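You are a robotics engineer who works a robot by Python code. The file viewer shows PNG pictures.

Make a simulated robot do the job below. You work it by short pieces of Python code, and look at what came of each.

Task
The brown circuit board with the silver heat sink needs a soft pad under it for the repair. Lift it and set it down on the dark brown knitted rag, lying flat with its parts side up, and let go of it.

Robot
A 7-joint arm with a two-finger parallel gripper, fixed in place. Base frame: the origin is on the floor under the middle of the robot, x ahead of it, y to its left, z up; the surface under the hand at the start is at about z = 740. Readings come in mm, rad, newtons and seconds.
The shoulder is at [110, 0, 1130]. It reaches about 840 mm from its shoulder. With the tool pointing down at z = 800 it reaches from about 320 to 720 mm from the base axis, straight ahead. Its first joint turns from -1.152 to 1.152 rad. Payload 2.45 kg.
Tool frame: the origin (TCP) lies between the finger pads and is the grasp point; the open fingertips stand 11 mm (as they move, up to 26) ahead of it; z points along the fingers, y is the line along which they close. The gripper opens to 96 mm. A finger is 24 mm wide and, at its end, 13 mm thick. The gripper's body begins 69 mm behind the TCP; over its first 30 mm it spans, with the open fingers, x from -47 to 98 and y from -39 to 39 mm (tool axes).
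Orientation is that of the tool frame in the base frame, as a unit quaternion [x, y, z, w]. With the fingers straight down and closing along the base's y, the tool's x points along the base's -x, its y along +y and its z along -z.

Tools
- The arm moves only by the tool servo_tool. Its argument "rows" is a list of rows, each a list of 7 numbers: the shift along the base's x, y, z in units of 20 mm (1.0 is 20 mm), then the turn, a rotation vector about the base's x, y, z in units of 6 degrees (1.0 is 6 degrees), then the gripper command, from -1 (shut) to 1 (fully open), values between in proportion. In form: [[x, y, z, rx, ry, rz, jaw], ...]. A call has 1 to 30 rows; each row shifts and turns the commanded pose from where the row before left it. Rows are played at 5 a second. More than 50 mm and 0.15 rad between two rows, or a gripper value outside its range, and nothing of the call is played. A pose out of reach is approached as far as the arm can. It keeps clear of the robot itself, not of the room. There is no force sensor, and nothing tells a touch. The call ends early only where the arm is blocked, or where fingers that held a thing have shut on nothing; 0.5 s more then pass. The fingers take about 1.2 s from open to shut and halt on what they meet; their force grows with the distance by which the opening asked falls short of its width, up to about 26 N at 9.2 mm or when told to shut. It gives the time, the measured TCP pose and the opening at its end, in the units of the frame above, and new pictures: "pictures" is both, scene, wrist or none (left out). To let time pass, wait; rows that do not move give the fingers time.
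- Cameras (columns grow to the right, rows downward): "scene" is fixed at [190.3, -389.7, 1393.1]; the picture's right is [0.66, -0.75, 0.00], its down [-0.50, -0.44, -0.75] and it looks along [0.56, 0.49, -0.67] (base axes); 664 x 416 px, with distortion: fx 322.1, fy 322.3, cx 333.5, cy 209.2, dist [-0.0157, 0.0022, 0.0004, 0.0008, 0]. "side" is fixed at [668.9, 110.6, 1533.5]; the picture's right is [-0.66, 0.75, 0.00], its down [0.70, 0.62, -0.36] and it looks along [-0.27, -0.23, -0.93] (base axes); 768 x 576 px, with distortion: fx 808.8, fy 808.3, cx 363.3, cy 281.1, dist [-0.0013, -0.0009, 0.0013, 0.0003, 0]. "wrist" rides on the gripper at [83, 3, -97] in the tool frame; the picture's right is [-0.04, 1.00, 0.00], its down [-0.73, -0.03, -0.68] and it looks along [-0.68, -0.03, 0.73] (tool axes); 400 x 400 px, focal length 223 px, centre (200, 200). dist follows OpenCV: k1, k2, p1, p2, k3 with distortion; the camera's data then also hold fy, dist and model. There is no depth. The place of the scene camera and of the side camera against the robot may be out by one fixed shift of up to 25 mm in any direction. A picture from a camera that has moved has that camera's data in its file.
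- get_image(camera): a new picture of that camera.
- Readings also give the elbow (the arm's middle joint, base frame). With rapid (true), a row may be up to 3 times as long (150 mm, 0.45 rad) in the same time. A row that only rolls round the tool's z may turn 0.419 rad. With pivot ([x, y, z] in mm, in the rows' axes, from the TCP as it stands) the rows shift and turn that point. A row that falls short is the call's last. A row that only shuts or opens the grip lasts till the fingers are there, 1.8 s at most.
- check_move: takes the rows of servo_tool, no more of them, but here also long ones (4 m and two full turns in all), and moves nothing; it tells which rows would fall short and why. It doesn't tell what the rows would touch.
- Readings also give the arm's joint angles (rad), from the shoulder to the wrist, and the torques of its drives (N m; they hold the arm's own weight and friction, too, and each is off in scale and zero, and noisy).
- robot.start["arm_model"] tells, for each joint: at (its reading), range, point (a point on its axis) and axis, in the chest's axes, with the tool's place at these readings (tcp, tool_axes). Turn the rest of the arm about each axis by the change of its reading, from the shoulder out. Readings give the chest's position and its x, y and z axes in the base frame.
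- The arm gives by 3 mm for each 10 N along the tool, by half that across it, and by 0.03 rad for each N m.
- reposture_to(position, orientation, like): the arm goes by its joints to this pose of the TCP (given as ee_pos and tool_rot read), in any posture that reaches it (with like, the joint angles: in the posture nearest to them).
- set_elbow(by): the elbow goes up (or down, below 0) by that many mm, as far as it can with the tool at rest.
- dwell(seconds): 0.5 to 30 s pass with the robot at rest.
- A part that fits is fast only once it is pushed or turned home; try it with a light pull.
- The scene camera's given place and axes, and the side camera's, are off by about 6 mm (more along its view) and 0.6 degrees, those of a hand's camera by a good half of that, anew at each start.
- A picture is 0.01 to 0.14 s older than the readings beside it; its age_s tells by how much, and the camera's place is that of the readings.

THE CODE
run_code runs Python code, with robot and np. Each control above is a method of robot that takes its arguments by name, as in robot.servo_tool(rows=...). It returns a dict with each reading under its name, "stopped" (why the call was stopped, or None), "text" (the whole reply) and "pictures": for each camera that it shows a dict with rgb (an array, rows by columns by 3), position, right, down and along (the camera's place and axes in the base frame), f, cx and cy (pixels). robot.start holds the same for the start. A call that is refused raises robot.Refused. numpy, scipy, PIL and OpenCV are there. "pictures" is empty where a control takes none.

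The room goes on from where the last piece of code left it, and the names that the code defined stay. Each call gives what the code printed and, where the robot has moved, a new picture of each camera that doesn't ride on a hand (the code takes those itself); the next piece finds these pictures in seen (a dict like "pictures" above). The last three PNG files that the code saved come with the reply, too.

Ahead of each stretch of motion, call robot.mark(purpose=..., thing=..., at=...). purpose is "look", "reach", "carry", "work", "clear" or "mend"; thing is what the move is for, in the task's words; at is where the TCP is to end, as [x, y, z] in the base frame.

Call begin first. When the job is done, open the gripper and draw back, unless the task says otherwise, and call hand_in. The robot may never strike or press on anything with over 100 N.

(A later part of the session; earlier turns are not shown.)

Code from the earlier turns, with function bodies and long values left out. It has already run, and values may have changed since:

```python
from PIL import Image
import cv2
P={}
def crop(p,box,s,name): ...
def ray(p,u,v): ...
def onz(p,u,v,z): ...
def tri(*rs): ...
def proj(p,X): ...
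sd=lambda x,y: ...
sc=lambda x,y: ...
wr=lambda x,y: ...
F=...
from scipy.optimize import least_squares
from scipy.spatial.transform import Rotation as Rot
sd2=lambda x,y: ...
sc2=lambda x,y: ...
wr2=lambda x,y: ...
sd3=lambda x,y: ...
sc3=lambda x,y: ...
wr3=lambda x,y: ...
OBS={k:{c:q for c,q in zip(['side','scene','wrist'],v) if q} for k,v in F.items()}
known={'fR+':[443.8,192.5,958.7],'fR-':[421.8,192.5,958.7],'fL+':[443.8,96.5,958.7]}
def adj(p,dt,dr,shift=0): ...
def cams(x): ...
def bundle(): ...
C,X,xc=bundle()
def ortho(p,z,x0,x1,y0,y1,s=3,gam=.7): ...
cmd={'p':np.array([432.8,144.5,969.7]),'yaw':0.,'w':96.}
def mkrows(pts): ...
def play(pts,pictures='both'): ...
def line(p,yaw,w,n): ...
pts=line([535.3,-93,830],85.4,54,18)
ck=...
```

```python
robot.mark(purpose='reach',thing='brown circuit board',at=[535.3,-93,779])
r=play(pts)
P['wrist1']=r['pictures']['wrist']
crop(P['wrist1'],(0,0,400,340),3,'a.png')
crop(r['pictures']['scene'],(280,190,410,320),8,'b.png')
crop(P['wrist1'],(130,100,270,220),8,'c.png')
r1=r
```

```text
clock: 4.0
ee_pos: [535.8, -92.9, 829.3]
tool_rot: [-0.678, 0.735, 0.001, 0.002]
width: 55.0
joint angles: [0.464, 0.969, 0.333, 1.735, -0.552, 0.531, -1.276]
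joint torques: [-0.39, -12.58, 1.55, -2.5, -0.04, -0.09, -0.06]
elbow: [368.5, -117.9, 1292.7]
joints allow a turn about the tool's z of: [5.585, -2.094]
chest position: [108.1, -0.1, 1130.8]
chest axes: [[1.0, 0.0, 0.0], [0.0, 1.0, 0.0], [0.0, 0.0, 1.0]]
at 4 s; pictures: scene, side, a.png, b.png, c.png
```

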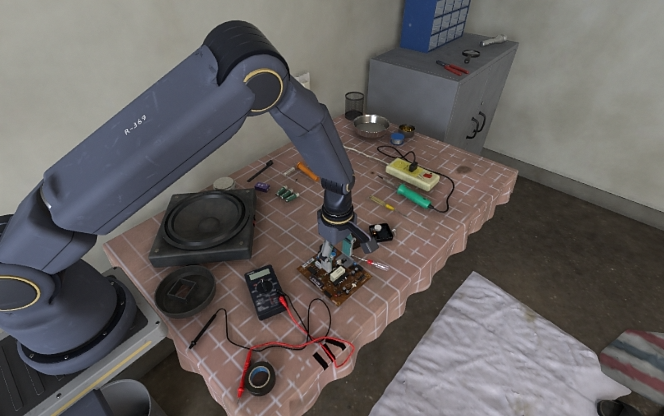

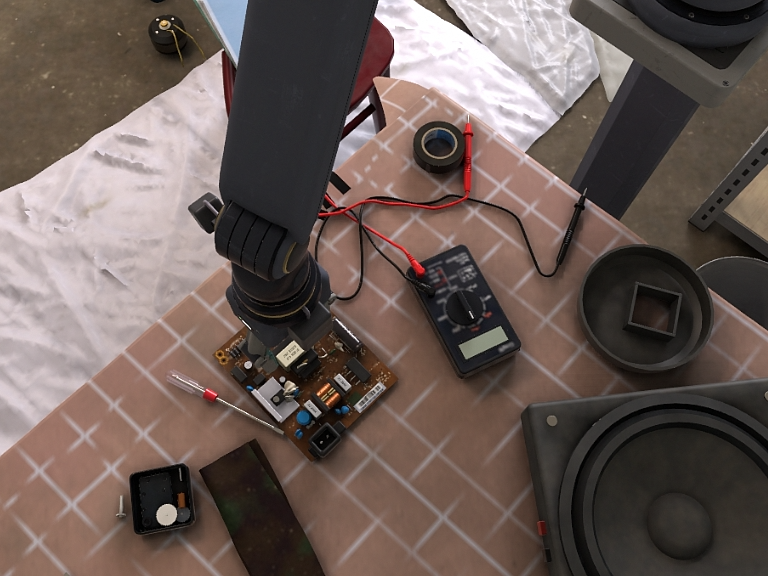

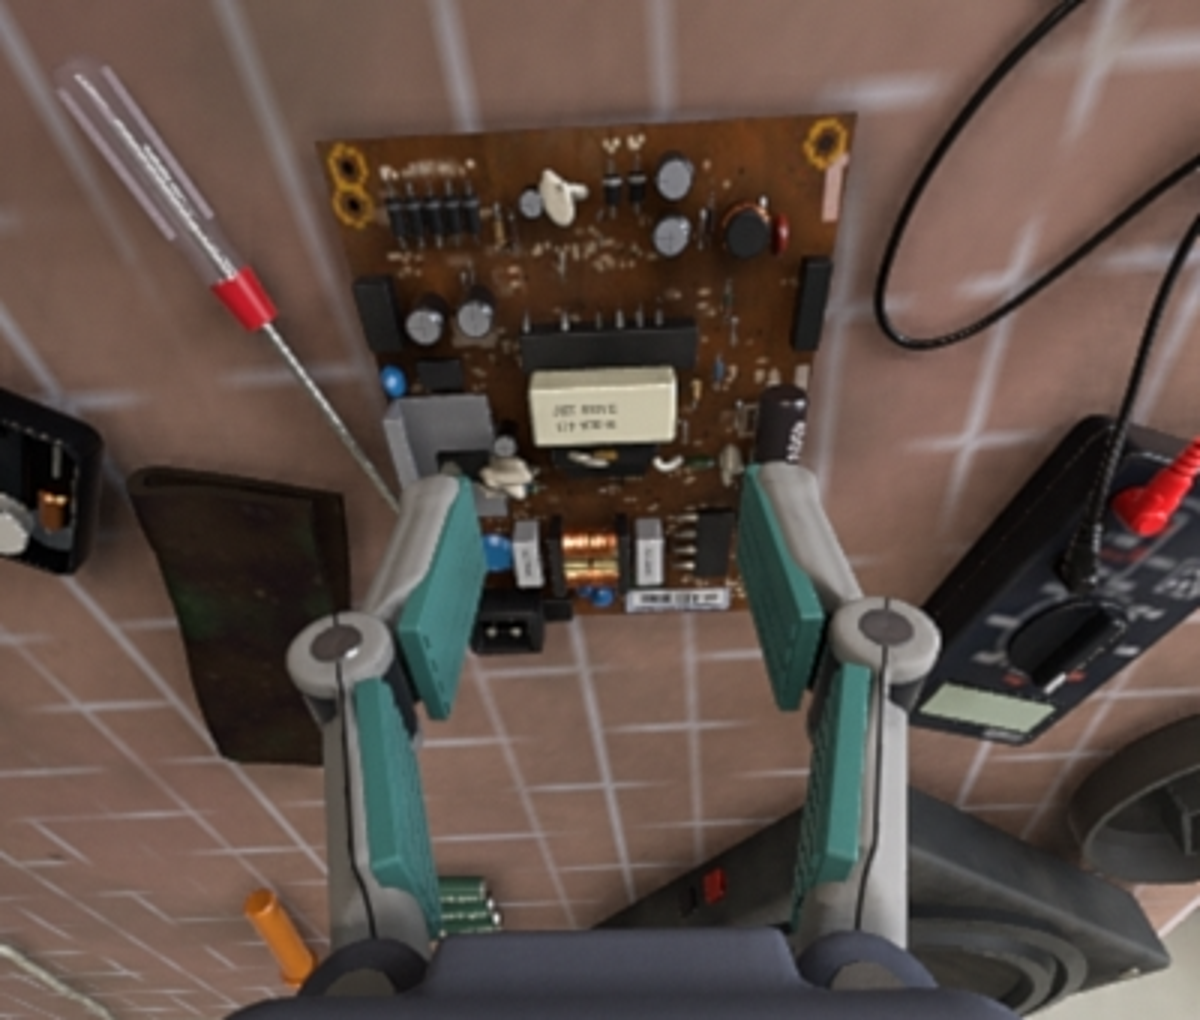

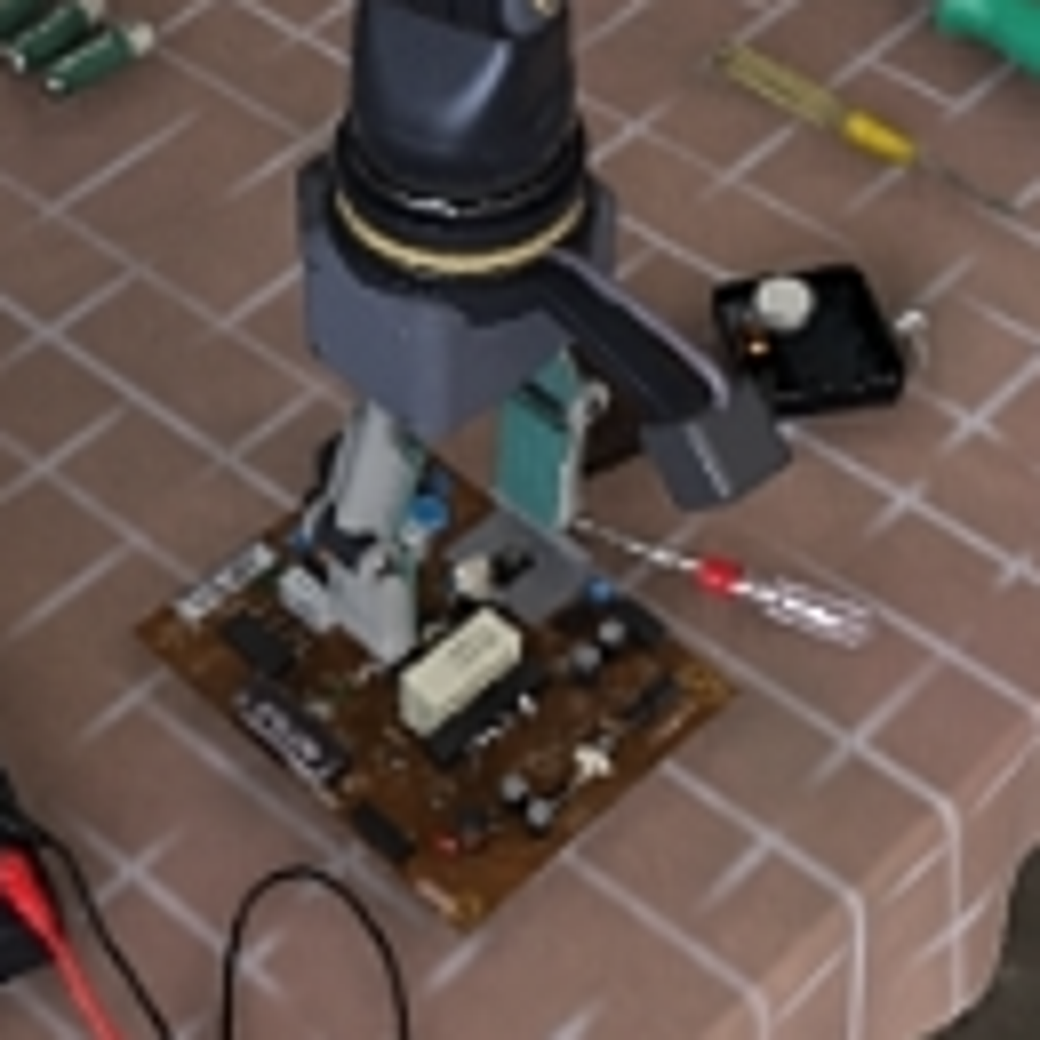

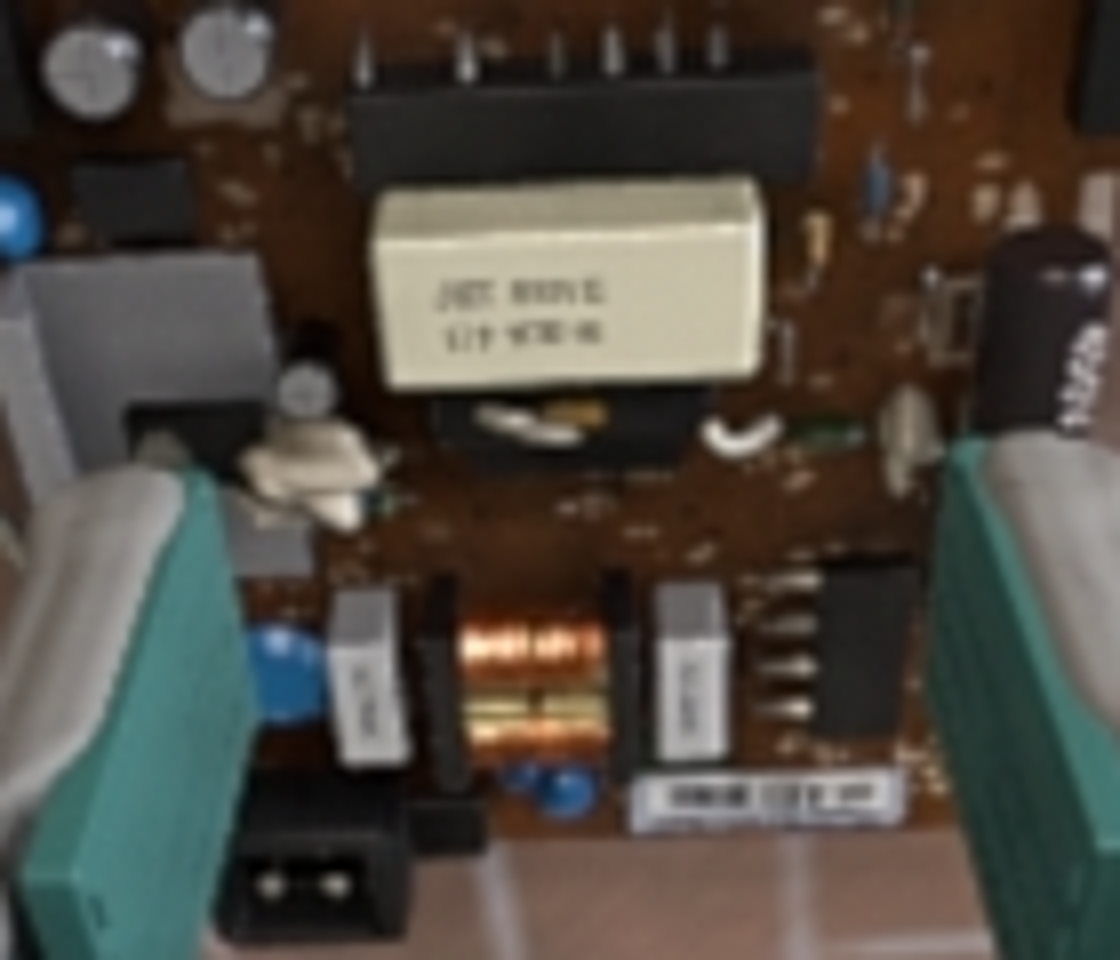

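```python
w8=lambda x,y:(130+x/8-.5,100+y/8-.5)
for k,q in {'t1':w8(766,222),'t2':w8(371,238),'t3':w8(387,391),'t4':w8(761,378),'cornerA':wr2(857,112),'cornerB':wr2(316,142),'red':wr2(245,299),'blue':w8(280,673),'d1':wr2(947,682),'d2':wr2(1056,708),'d3':wr2(1023,734),'d4':wr2(919,711),'rag2':wr2(128,481)}.items(): OBS[k]['wrist1']=q
OBS['smallcap']={'side':sd3(329,772),'wrist1':w8(306,388)}
OBS['cap1']={'side':sd(428,423),'wrist1':w8(227,52),'scene':sc3(800,413)}
OBS['cap2']={'side':sd(393,460),'wrist1':w8(91,72),'scene':sc3(877,338)}
OBS['hs']={'side':sd3(212,738),'wrist1':w8(257,254),'scene':sc3(640,312)}
OBS['base1']={'side':sd3(560,108),'wrist1':w8(818,80)}
OBS['base2']={'side':sd3(170,462),'wrist1':w8(350,97)}
OBS['glue']={'side':sd3(420,850),'wrist1':w8(322,455),'scene':sc3(455,165)}
OBS['tscrew']={'side':sd(505,597),'wrist1':w8(160,455)}
C,X,xc=bundle()
Rt=Rot.from_quat(r1['tool_rot']).as_matrix();tp=np.array(r1['ee_pos'])
for q,yy in [(w8(212,470),-27.5),(w8(258,715),-27.5),(w8(952,442),27.5),(w8(927,680),27.5)]:
    o,d=ray(C['wrist1'],*q);o=Rt.T@(o-tp);d=Rt.T@d
    print(o+d*(yy-o[1])/d[1])
print([Rt.T@(X[k]-tp) for k in ['t1','t2','t3','t4','smallcap','glue','base1','base2','hs','cap1','tscrew']])
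```

```text
[-1.  -0.6  0.6  0.1  0.3 -0.4 -0.3 -0.2 -0.7  0.1  0.4 -1.1 -1.9 -0.1
  0.3 -0.7 -2.1  0.7  0.  -0.5  0.4] [-12.6  -8.1   7.8]
cornerA [ 474.5 -149.6  741.9] [array([-0.2,  0. ]), array([-0. ,  0.3]), array([-0.4, -0.3]), array([-0.1,  0.2])]
cornerB [ 593.3 -159.   744.6] [array([ 0.2, -0.1]), array([-0., -0.]), array([0.2, 0.3]), array([-0. , -0.1])]
cornerD [486.8  -0.4 740.5] [array([-0.1, -0.2]), array([-0.1,  0.1]), array([0.3, 0.1])]
red [ 624.2 -129.6  746.4] [array([ 0.2, -0.3]), array([ 0.4, -0. ]), array([ 0.8, -0.1]), array([-0.2, -0. ])]
rag1 [625.4 -66.7 740.9] [array([-0.1,  0. ]), array([-0.5,  0. ])]
rag2 [683.7 -84.3 748.9] [array([0.3, 0. ]), array([-0.2, -1.1]), array([-0.2, -0.3])]
rag3 [674.4  73.5 741.4] [array([-0.1,  0.7]), array([0.1, 0.4])]
rag4 [729.8  60.2 747.6] [array([-0. ,  0.1]), array([0. , 0.1])]
gear [732.7 -76.7 753.8] [array([-0., -0.]), array([-0.,  0.])]
blue [579.5 -43.8 749.2] [array([ 0.2, -0.1]), array([0. , 0.7]), array([-0.4,  0.1])]
t1 [ 517.6 -101.4  761.7] [array([ 0.4, -0.1]), array([0.6, 0.4]), array([-0.2, -0.1]), array([-0.3,  0.1])]
t2 [ 554.5 -104.5  762.2] [array([-0.3, -0.2]), array([ 0.3, -0.2]), array([ 0.4, -0.3]), array([0.1, 0.1])]
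t3 [556.  -88.6 762.4] [array([0.1, 0.2]), array([ 0. , -0.3]), array([-0.2,  0.2]), array([ 0.1, -0.2])]
t4 [518.8 -85.5 762.1] [array([0.7, 0.1]), array([-0.2, -0.1]), array([-0.3,  0.2]), array([-0.2, -0.2])]
d1 [424.9  24.6 763.4] [array([-0.7, -0.3]), array([-0. ,  0.1]), array([ 0.4, -0.5]), array([-0.2,  0.4])]
d2 [381.   43.5 764. ] [array([ 0.1, -0.4]), array([-0.1,  0.1]), array([0.2, 0.2]), array([-0.1, -0.1])]
d3 [387.4  58.9 763.8] [array([0.3, 0.6]), array([-0.1, -0.1]), array([-0.2,  0.4]), array([ 0.8, -0.4])]
d4 [431.7  40.  763.7] [array([-0.2,  0.5]), array([-0.2, -0.2]), array([-0.4, -0.4]), array([0. , 0.1])]
screw [429.9 139.2 784.2] [array([ 0.1, -0. ]), array([ 0.4, -0. ]), array([-0., -0.])]
knob [395.5  15.6 774.1] [array([-0.2, -0.1]), array([ 0.1, -0.3]), array([ 0.2, -0.2])]
bat1 [690.3 205.4 747.8] [array([ 0.1, -0.4]), array([-0.1, -0.2])]
bat3 [690.8 262.3 747.7] [array([ 0.1, -0.5]), array([-0.1, -0.2])]
nail [744.6 268.5 739.7] [array([-0. ,  0.2]), array([0. , 0.1])]
x1 [559.5 119.1 737.2] [array([0.3, 0.1]), array([0.1, 0.5]), array([-0.5,  0.2])]
fR+ [444.6 192.7 959.3] [array([-0., -0.]), array([-0.2, -0.5]), array([-0.2, -0.5])]
fR- [421.6 192.9 958.6] [array([-0.2,  0. ]), array([-0.1,  0.1])]
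fL+ [444.4  95.6 959.1] [array([0.3, 0.1]), array([ 0.1, -0.2])]
smallcap [566.1 -85.1 753.9] [array([-0.,  0.]), array([0., 0.])]
cap1 [ 565.6 -120.6  754.8] [array([ 0.1, -0. ]), array([-0.1, -0.1]), array([-0.1, -0.2])]
cap2 [ 578.4 -120.5  755.1] [array([0., 0.]), array([ 0. , -0.1]), array([-0.1, -0.3])]
hs [569.7 -96.5 745.5] [array([-0.1,  0. ]), array([0.1, 0.1]), array([-0. ,  0.1])]
base1 [ 511.2 -110.6  752.7] [array([-0.2,  0.2]), array([0.2, 0. ])]
base2 [ 555.5 -114.   751.9] [array([-0.1,  0. ]), array([0.1, 0. ])]
glue [566.2 -75.5 752.3] [array([-0.5,  0.2]), array([0.5, 0.3]), array([0.5, 1.1])]
tscrew [584.7 -76.7 750.3] [array([-0.3,  0.1]), array([0.3, 0.1])]
[ 13.6 -27.5  22. ]
[ -9.4 -27.5  20.9]
[14.4 27.5 21.2]
[-6.7 27.5 19.6]
[array([10.2, 17.5, 67.6]), array([ 10.3, -19.5,  67.1]), array([ -5.6, -19.7,  66.9]), array([-5.7, 17.7, 67.2]), array([ -9.9, -29.5,  75.5]), array([-19.5, -28.8,  77.2]), array([20. , 23.2, 76.5]), array([ 19.8, -21.3,  77.3]), array([  1.2, -34. ,  83.8]), array([ 25.6, -31.8,  74.4]), array([-19.7, -47.3,  79.1])]
at 4 s; pictures: none, as the robot has not moved
```

```python
robot.mark(purpose='reach',thing='brown circuit board',at=[536.4,-96.5,778])
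r2=r=play(line([536.0,-96.6,778.7],85.4,54,8))
P['wrist2']=r['pictures']['wrist']
crop(P['wrist2'],(0,0,400,340),3,'a.png')
crop(r['pictures']['side'],(255,315,335,390),12,'b.png')
crop(P['wrist2'],(130,110,270,230),8,'c.png')
```

```text
clock: 5.9
ee_pos: [535.5, -95.0, 778.3]
tool_rot: [-0.678, 0.735, 0.001, 0.002]
width: 55.0
joint angles: [0.431, 1.101, 0.279, 1.672, -0.586, 0.452, -1.257]
joint torques: [-0.05, -12.1, 0.89, -1.98, -0.09, -0.06, -0.05]
elbow: [386.4, -118.2, 1250.8]
joints allow a turn about the tool's z of: [5.585, -2.094]
chest position: [108.1, -0.1, 1130.8]
chest axes: [[1.0, 0.0, 0.0], [0.0, 1.0, 0.0], [0.0, 0.0, 1.0]]
Traceback (most recent call last):
  File "code8", line 6, in <module>
    crop(r['pictures']['side'],(255,315,335,390),12,'b.png')
         ~~~~~~~~~~~~~^^^^^^^^
KeyError: 'side'
at 6 s; pictures: scene, side, a.png
```

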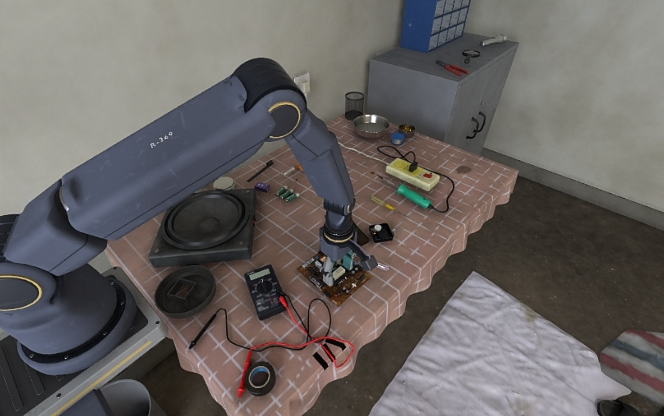

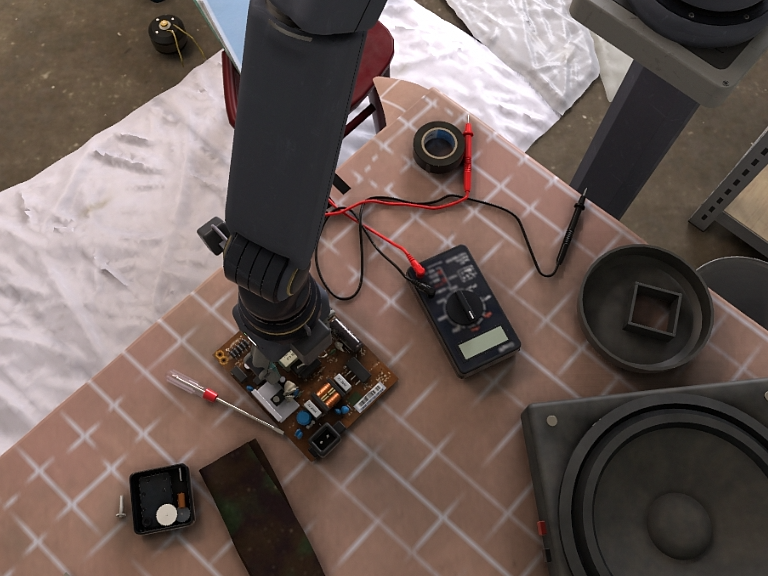

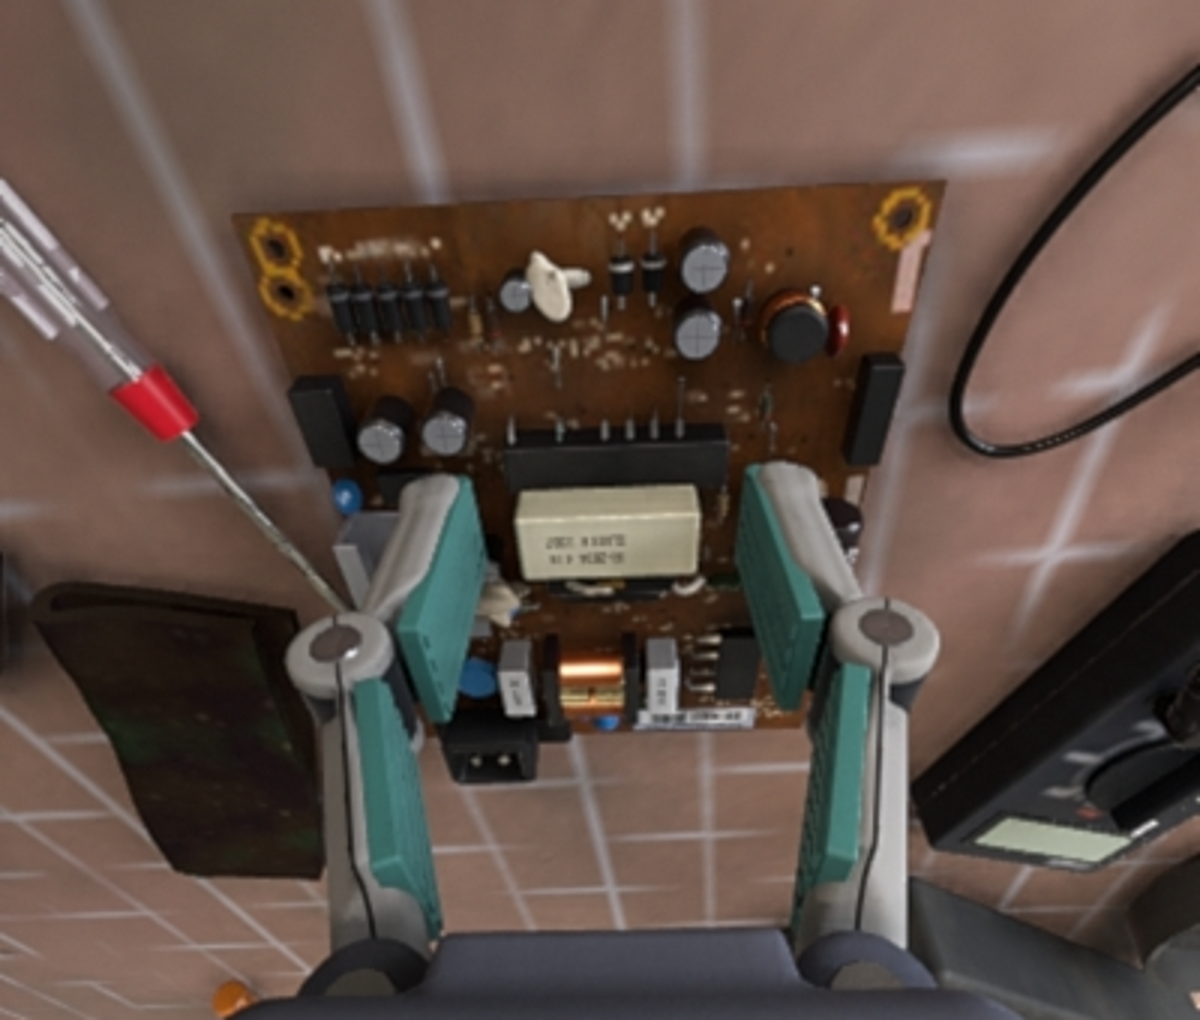

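```python
for k,q in {'t1':wr2(700,513),'t2':wr2(515,520),'t3':wr2(523,580),'t4':wr2(697,573),'cornerA':wr2(946,180),'cornerB':wr2(232,215),'red':wr2(155,403),'cap1':wr2(445,434),'cap2':wr2(380,442),'blue':wr2(476,678)}.items(): OBS[k]['wrist2']=q
C,X,xc=bundle()
Rt=Rot.from_quat(r2['tool_rot']).as_matrix();tp=np.array(r2['ee_pos'])
for k in ['t1','t2','t3','t4','smallcap','glue','base1','base2','hs','cap1','cornerA','cornerB','cornerD']: print(k,Rt.T@(X[k]-tp))
crop(seen['side'],(245,315,335,400),12,'b.png')
crop(seen['scene'],(310,240,370,300),16,'a.png')
crop(P['wrist2'],(130,110,270,230),8,'c.png')
```

```text
[-1.1 -0.9  0.4 -0.2  0.  -0.5 -1.4  0.5 -0.3 -0.2  0.4 -0.4 -1.2 -0.1
  1.8 -1.3 -2.1  1.4 -0.8  0.4  3.2] [-14.8 -12.    5.3]
cornerA [ 474.1 -147.   741.2] [array([ 0.1, -0.5]), array([-0.1,  0.1]), array([-1.4, -0.2]), array([0.3, 0.7]), array([-1.8, -0.2])]
cornerB [ 592.7 -157.3  741.8] [array([ 0.3, -0. ]), array([0. , 0.2]), array([0.2, 0. ]), array([ 0.9, -0.2]), array([-0.7,  0.1])]
cornerD [487.5   1.8 740.3] [array([-0.1, -0.2]), array([-0.1,  0.1]), array([0.2, 0.1])]
red [ 623.8 -128.1  743.9] [array([ 0.3, -0.2]), array([0.4, 0.1]), array([ 0.9, -0.3]), array([ 0.4, -0.1]), array([-0.8,  0.1])]
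rag1 [625.3 -65.2 739.8] [array([-0.1,  0. ]), array([-0.5,  0.1])]
rag2 [683.4 -83.4 746.8] [array([ 0.1, -0. ]), array([-0.2, -0.9]), array([-0. , -0.2])]
rag3 [674.8  74.  742.1] [array([-0.1,  0.7]), array([0.1, 0.4])]
rag4 [729.9  60.3 748.1] [array([-0. ,  0.1]), array([0., 0.])]
gear [732.3 -75.9 752.3] [array([-0., -0.]), array([-0.1,  0. ])]
blue [579.6 -42.2 748.3] [array([ 0.2, -0.2]), array([-0. ,  0.8]), array([-0.1,  0.3]), array([-0.3, -0.2])]
t1 [517.6 -99.1 760.7] [array([ 0.5, -0.1]), array([0.5, 0.3]), array([-0.3,  0.1]), array([0.2, 0.5]), array([-0.3, -0.3])]
t2 [ 554.3 -102.5  761. ] [array([-0.1, -0.3]), array([ 0.2, -0.2]), array([ 0.3, -0.2]), array([0.8, 0.4]), array([-0.4, -0.2])]
t3 [555.9 -86.8 761.2] [array([0.1, 0.2]), array([-0. , -0.3]), array([-0.2,  0.2]), array([ 0.7, -0.1]), array([-0.3, -0.1])]
t4 [518.8 -83.4 760.9] [array([0.8, 0.1]), array([-0.2, -0.1]), array([-0.4,  0.3]), array([ 0.3, -0.3]), array([-0.5,  0. ])]
d1 [425.9  26.9 763.9] [array([-0.5, -0.2]), array([-0.1,  0. ]), array([ 0.3, -0.4]), array([-0.2,  0.3])]
d2 [382.5  45.9 765. ] [array([ 0.3, -0.4]), array([-0.1, -0.1]), array([-0. ,  0.2]), array([-0.2, -0.2])]
d3 [388.8  61.2 764.8] [array([0.4, 0.6]), array([-0.1, -0.2]), array([-0.3,  0.4]), array([ 0.7, -0.6])]
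d4 [432.8  42.2 764.3] [array([-0.1,  0.5]), array([-0.2, -0.3]), array([-0.4, -0.3]), array([0.1, 0. ])]
screw [431.5 140.5 785.6] [array([-0. , -0.1]), array([0.4, 0. ]), array([0.2, 0. ])]
knob [396.7  18.  774.1] [array([-0.1,  0. ]), array([ 0.1, -0.3]), array([ 0. , -0.2])]
bat1 [691.3 205.  749.9] [array([ 0.1, -0.4]), array([-0.1, -0.2])]
bat3 [692.  261.5 750.5] [array([ 0.1, -0.5]), array([-0.1, -0.2])]
nail [745.7 267.5 742.5] [array([-0. ,  0.1]), array([0. , 0.1])]
x1 [560.5 120.4 738.3] [array([0.2, 0.1]), array([0. , 0.5]), array([-0.3,  0.2])]
fR+ [445.7 192.2 959.5] [array([-0.8, -0.3]), array([-0.4,  0.1]), array([ 0.9, -0.5])]
fR- [422.7 191.9 959. ] [array([-0.3,  0.7]), array([ 0.2, -0.1])]
fL+ [444.7  95.6 958.8] [array([ 0.2, -0.5]), array([ 0.5, -0.1])]
smallcap [566.2 -83.4 752.6] [array([-0.2,  0.1]), array([0.2, 0. ])]
cap1 [ 565.2 -118.8  753.2] [array([ 0.2, -0. ]), array([0.6, 0.1]), array([-0.1, -0.1]), array([-0.7, -0.1])]
cap2 [ 578.  -118.7  753.3] [array([0.1, 0.1]), array([ 0.7, -0.1]), array([-0.1, -0.3]), array([-0.4, -0. ])]
hs [569.7 -94.8 744.1] [array([-0.3,  0.1]), array([0.2, 0.1]), array([0.1, 0.2])]
base1 [ 511.3 -108.5  751.4] [array([-0.3,  0.2]), array([0.3, 0. ])]
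base2 [ 555.6 -112.2  750.5] [array([-0.3,  0.1]), array([0.2, 0. ])]
glue [566.3 -73.8 751.1] [array([-0.7,  0.2]), array([0.7, 0.3]), array([0.5, 1.1])]
tscrew [584.8 -75.2 749. ] [array([-0.6,  0.1]), array([0.5, 0.1])]
t1 [ 5.6 17.6 17.6]
t2 [  6.1 -19.3  17.3]
t3 [ -9.7 -19.6  17.2]
t4 [-10.1  17.6  17.4]
smallcap [-13.9 -29.7  25.8]
glue [-23.5 -29.   27.4]
base1 [15.5 23.1 26.8]
base2 [ 15.7 -21.3  27.8]
hs [ -2.8 -34.   34.3]
cap1 [ 21.4 -31.5  25. ]
cornerA [57.  57.1 36.8]
cornerB [ 57.7 -62.   36.3]
cornerD [-92.4  55.7  38.3]
at 6 s; pictures: b.png, a.png, c.png
```

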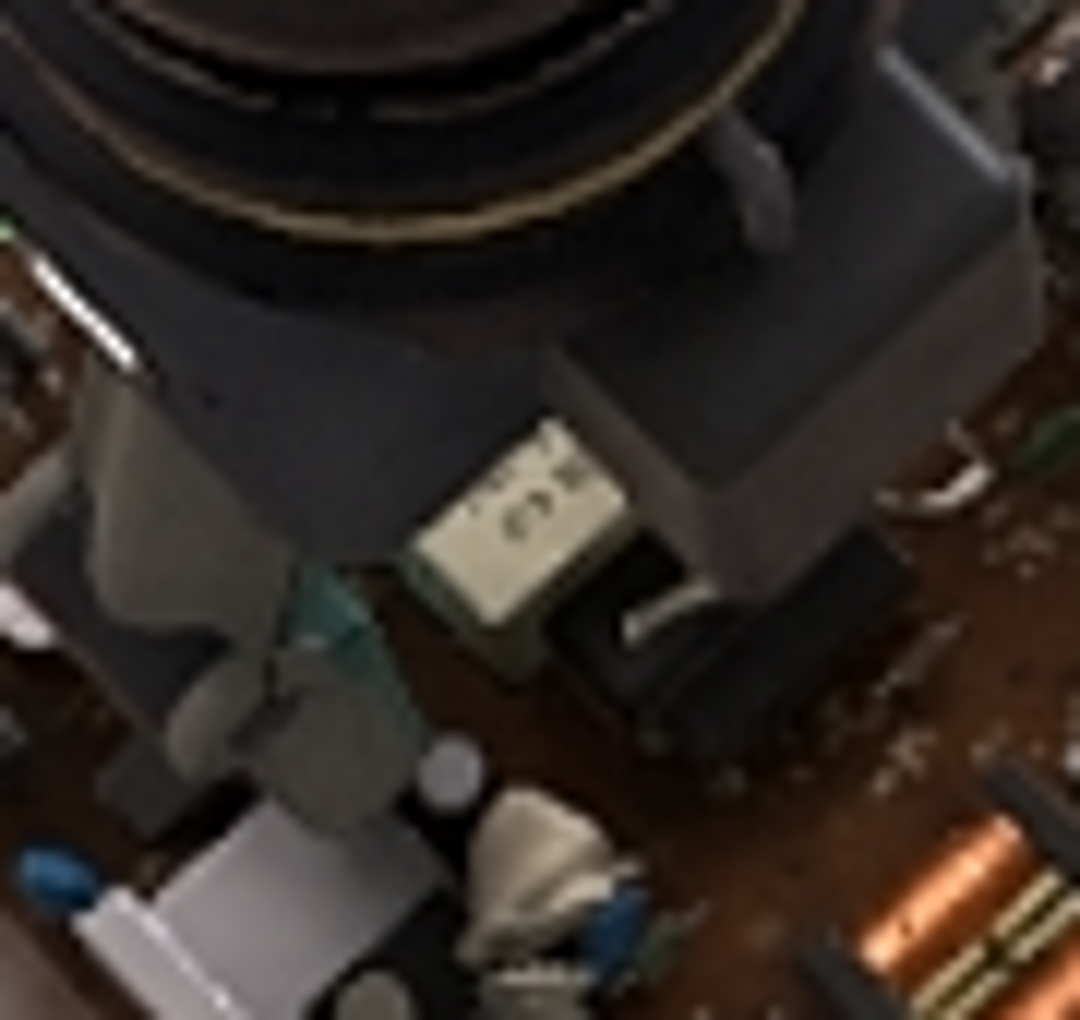

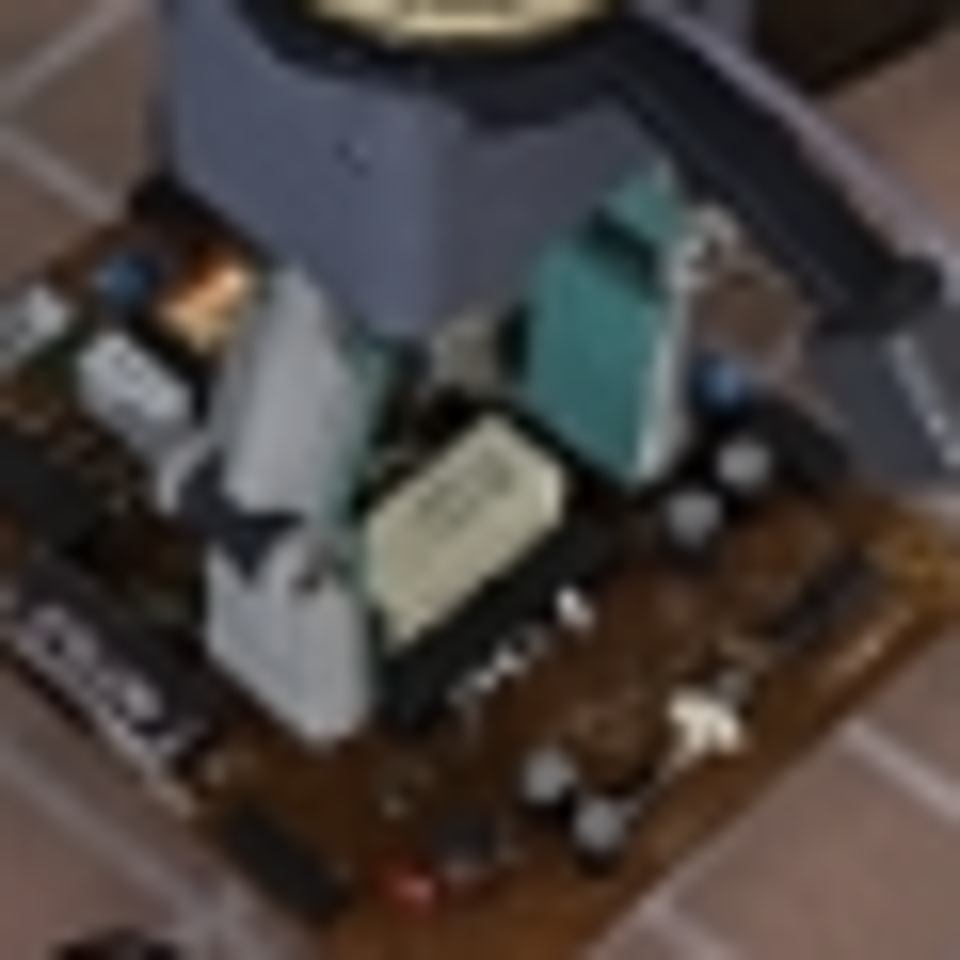

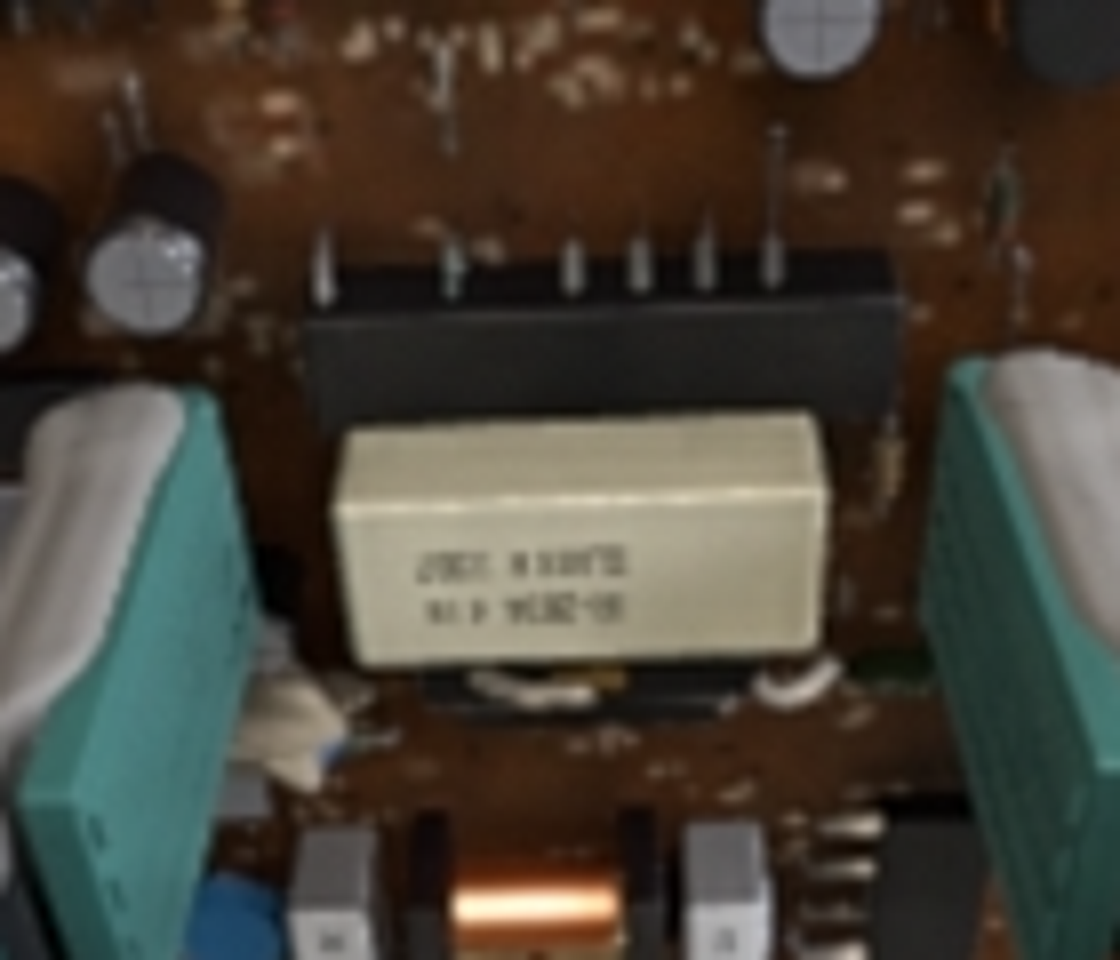

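```python
s16=lambda x,y:(310+x/16-.5,240+y/16-.5)
for a,b in [(s16(638,487),w8(212,470)),(s16(528,395),w8(258,715))]:
    Y,e=tri(ray(C['scene'],*a),ray(C['wrist2'],*b));print(Y,e,Rt.T@(Y-tp),(proj(C['side'],Y)+.5-[245,315])*12)
```

```text
[ 561.5 -111.1  757. ] [0.0, 0.0] [ 14.  -27.2  21.3] [238.5 503.8]
[564.3 -86.9 756.4] [0.3, 0.3] [-10.3 -28.1  21.9] [427.3 718. ]
at 6 s; pictures: none, as the robot has not moved
```

```python
robot.mark(purpose='reach',thing='brown circuit board',at=[536.5,-96,776])
g=[536.7,-96.8,776.5]
r3=r=play([(g,85.4,48),(g,85.4,40),(g,85.4,0)])
P['wrist3']=r['pictures']['wrist']
crop(P['wrist3'],(0,0,400,340),3,'a.png')
crop(P['wrist3'],(130,110,270,230),8,'c.png')
```

```text
clock: 7.6
ee_pos: [539.4, -96.3, 781.3]
tool_rot: [-0.679, 0.734, -0.003, 0.006]
width: 37.2
joint angles: [0.435, 1.096, 0.281, 1.674, -0.586, 0.445, -1.257]
joint torques: [-0.41, -7.89, 0.34, -1.32, -0.07, 0.23, -0.04]
elbow: [382.7, -122.1, 1256.0]
joints allow a turn about the tool's z of: [5.585, -2.094]
chest position: [107.9, -0.1, 1130.8]
chest axes: [[1.0, 0.0, 0.0002], [0.0, 1.0, 0.0], [-0.0002, 0.0, 1.0]]
at 8 s; pictures: scene, side, a.png, c.png
```

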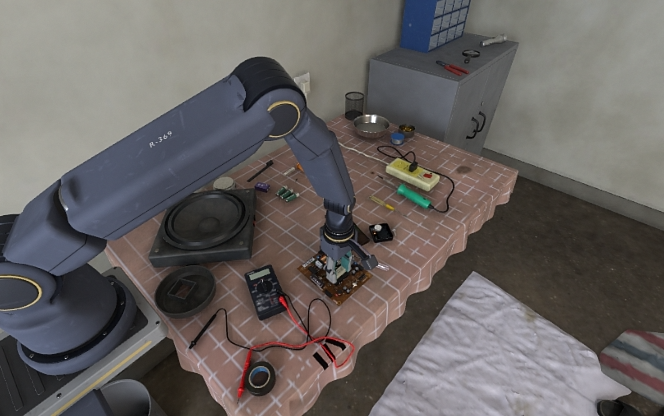

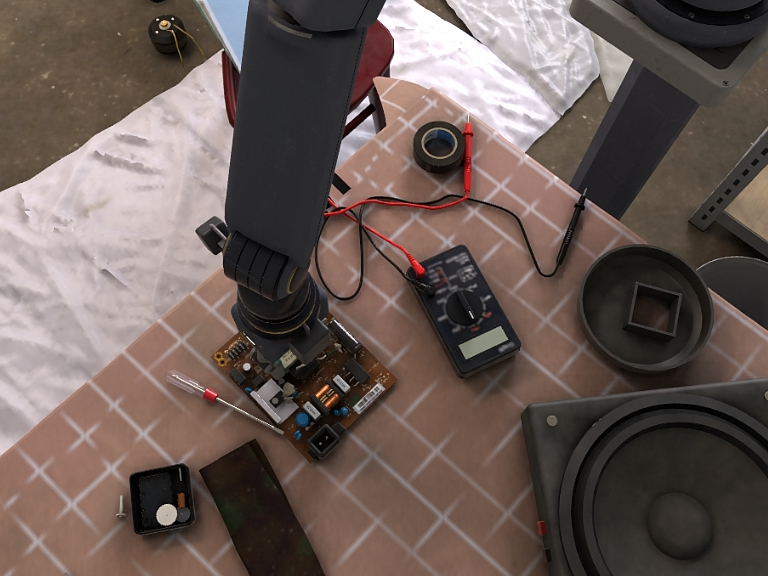

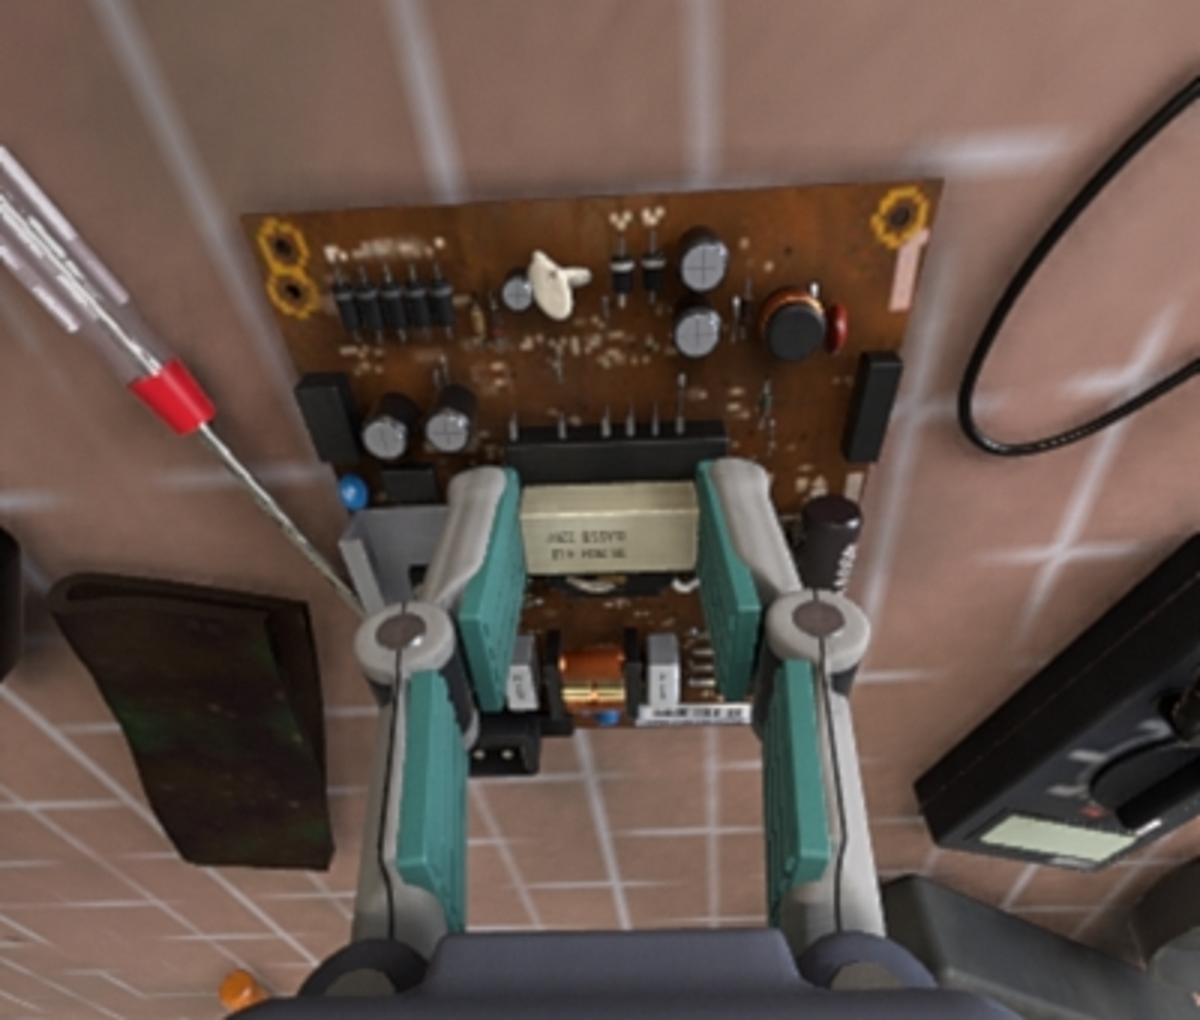

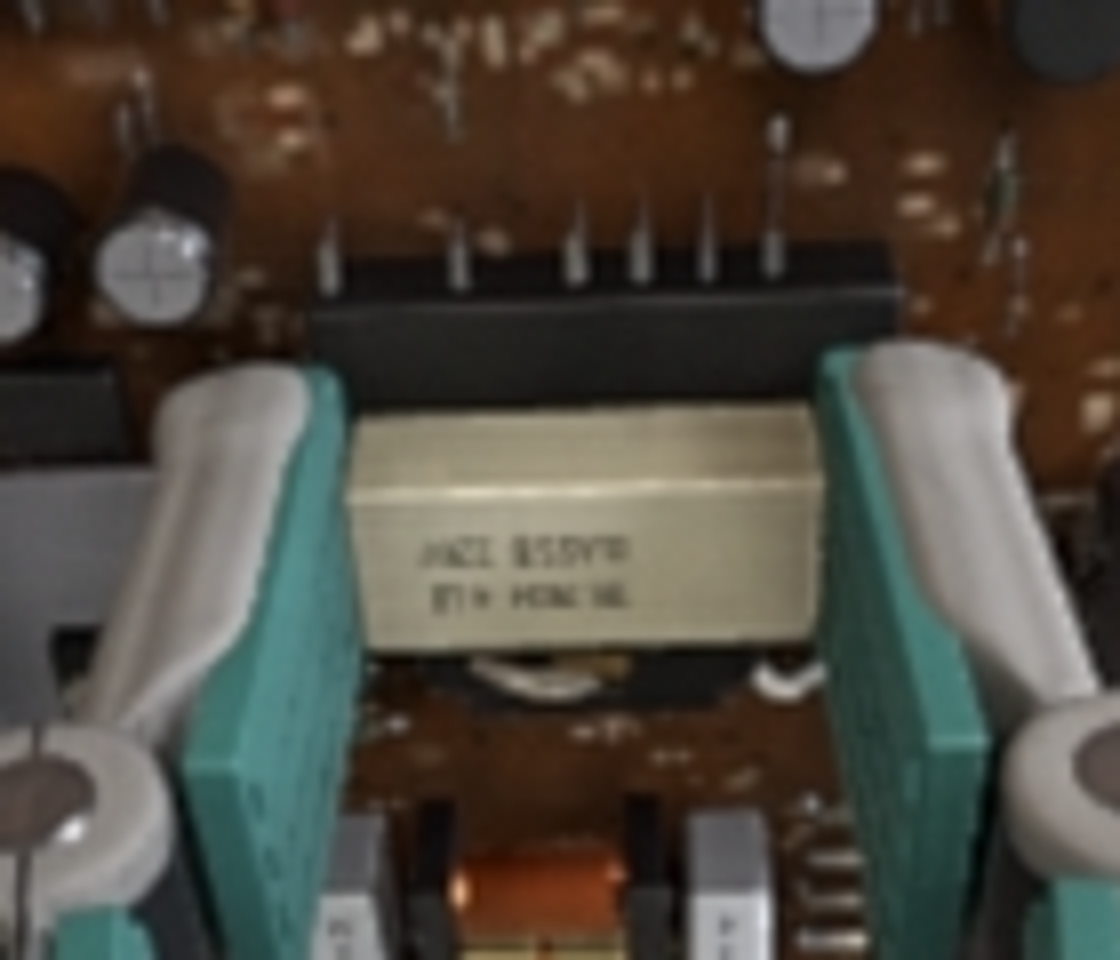

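```python
robot.mark(purpose='carry',thing='brown circuit board',at=[666,1,789])
r4=r=play(line([536.5,-96.8,802],85.4,0,7)[:0]+[(p,y,0) for p,y,w in line([536.5,-96.8,802],85.4,0,7)])
P['wrist4']=r['pictures']['wrist']
crop(P['wrist4'],(0,0,400,340),3,'a.png')
crop(P['wrist4'],(130,110,270,230),8,'c.png')
crop(r['pictures']['scene'],(280,190,410,320),8,'b.png')
```

```text
clock: 9.3
ee_pos: [537.9, -97.1, 801.1]
tool_rot: [-0.679, 0.734, 0.001, -0.001]
width: 37.2
joint angles: [0.445, 1.044, 0.302, 1.693, -0.572, 0.496, -1.267]
joint torques: [-0.56, -13.51, 1.07, -2.61, -0.02, -0.06, -0.04]
elbow: [381.6, -118.2, 1269.2]
joints allow a turn about the tool's z of: [5.585, -2.094]
chest position: [108.1, -0.1, 1130.8]
chest axes: [[1.0, 0.0, 0.0], [0.0, 1.0, 0.0], [0.0, 0.0, 1.0]]
at 9 s; pictures: scene, side, a.png, c.png, b.png
```

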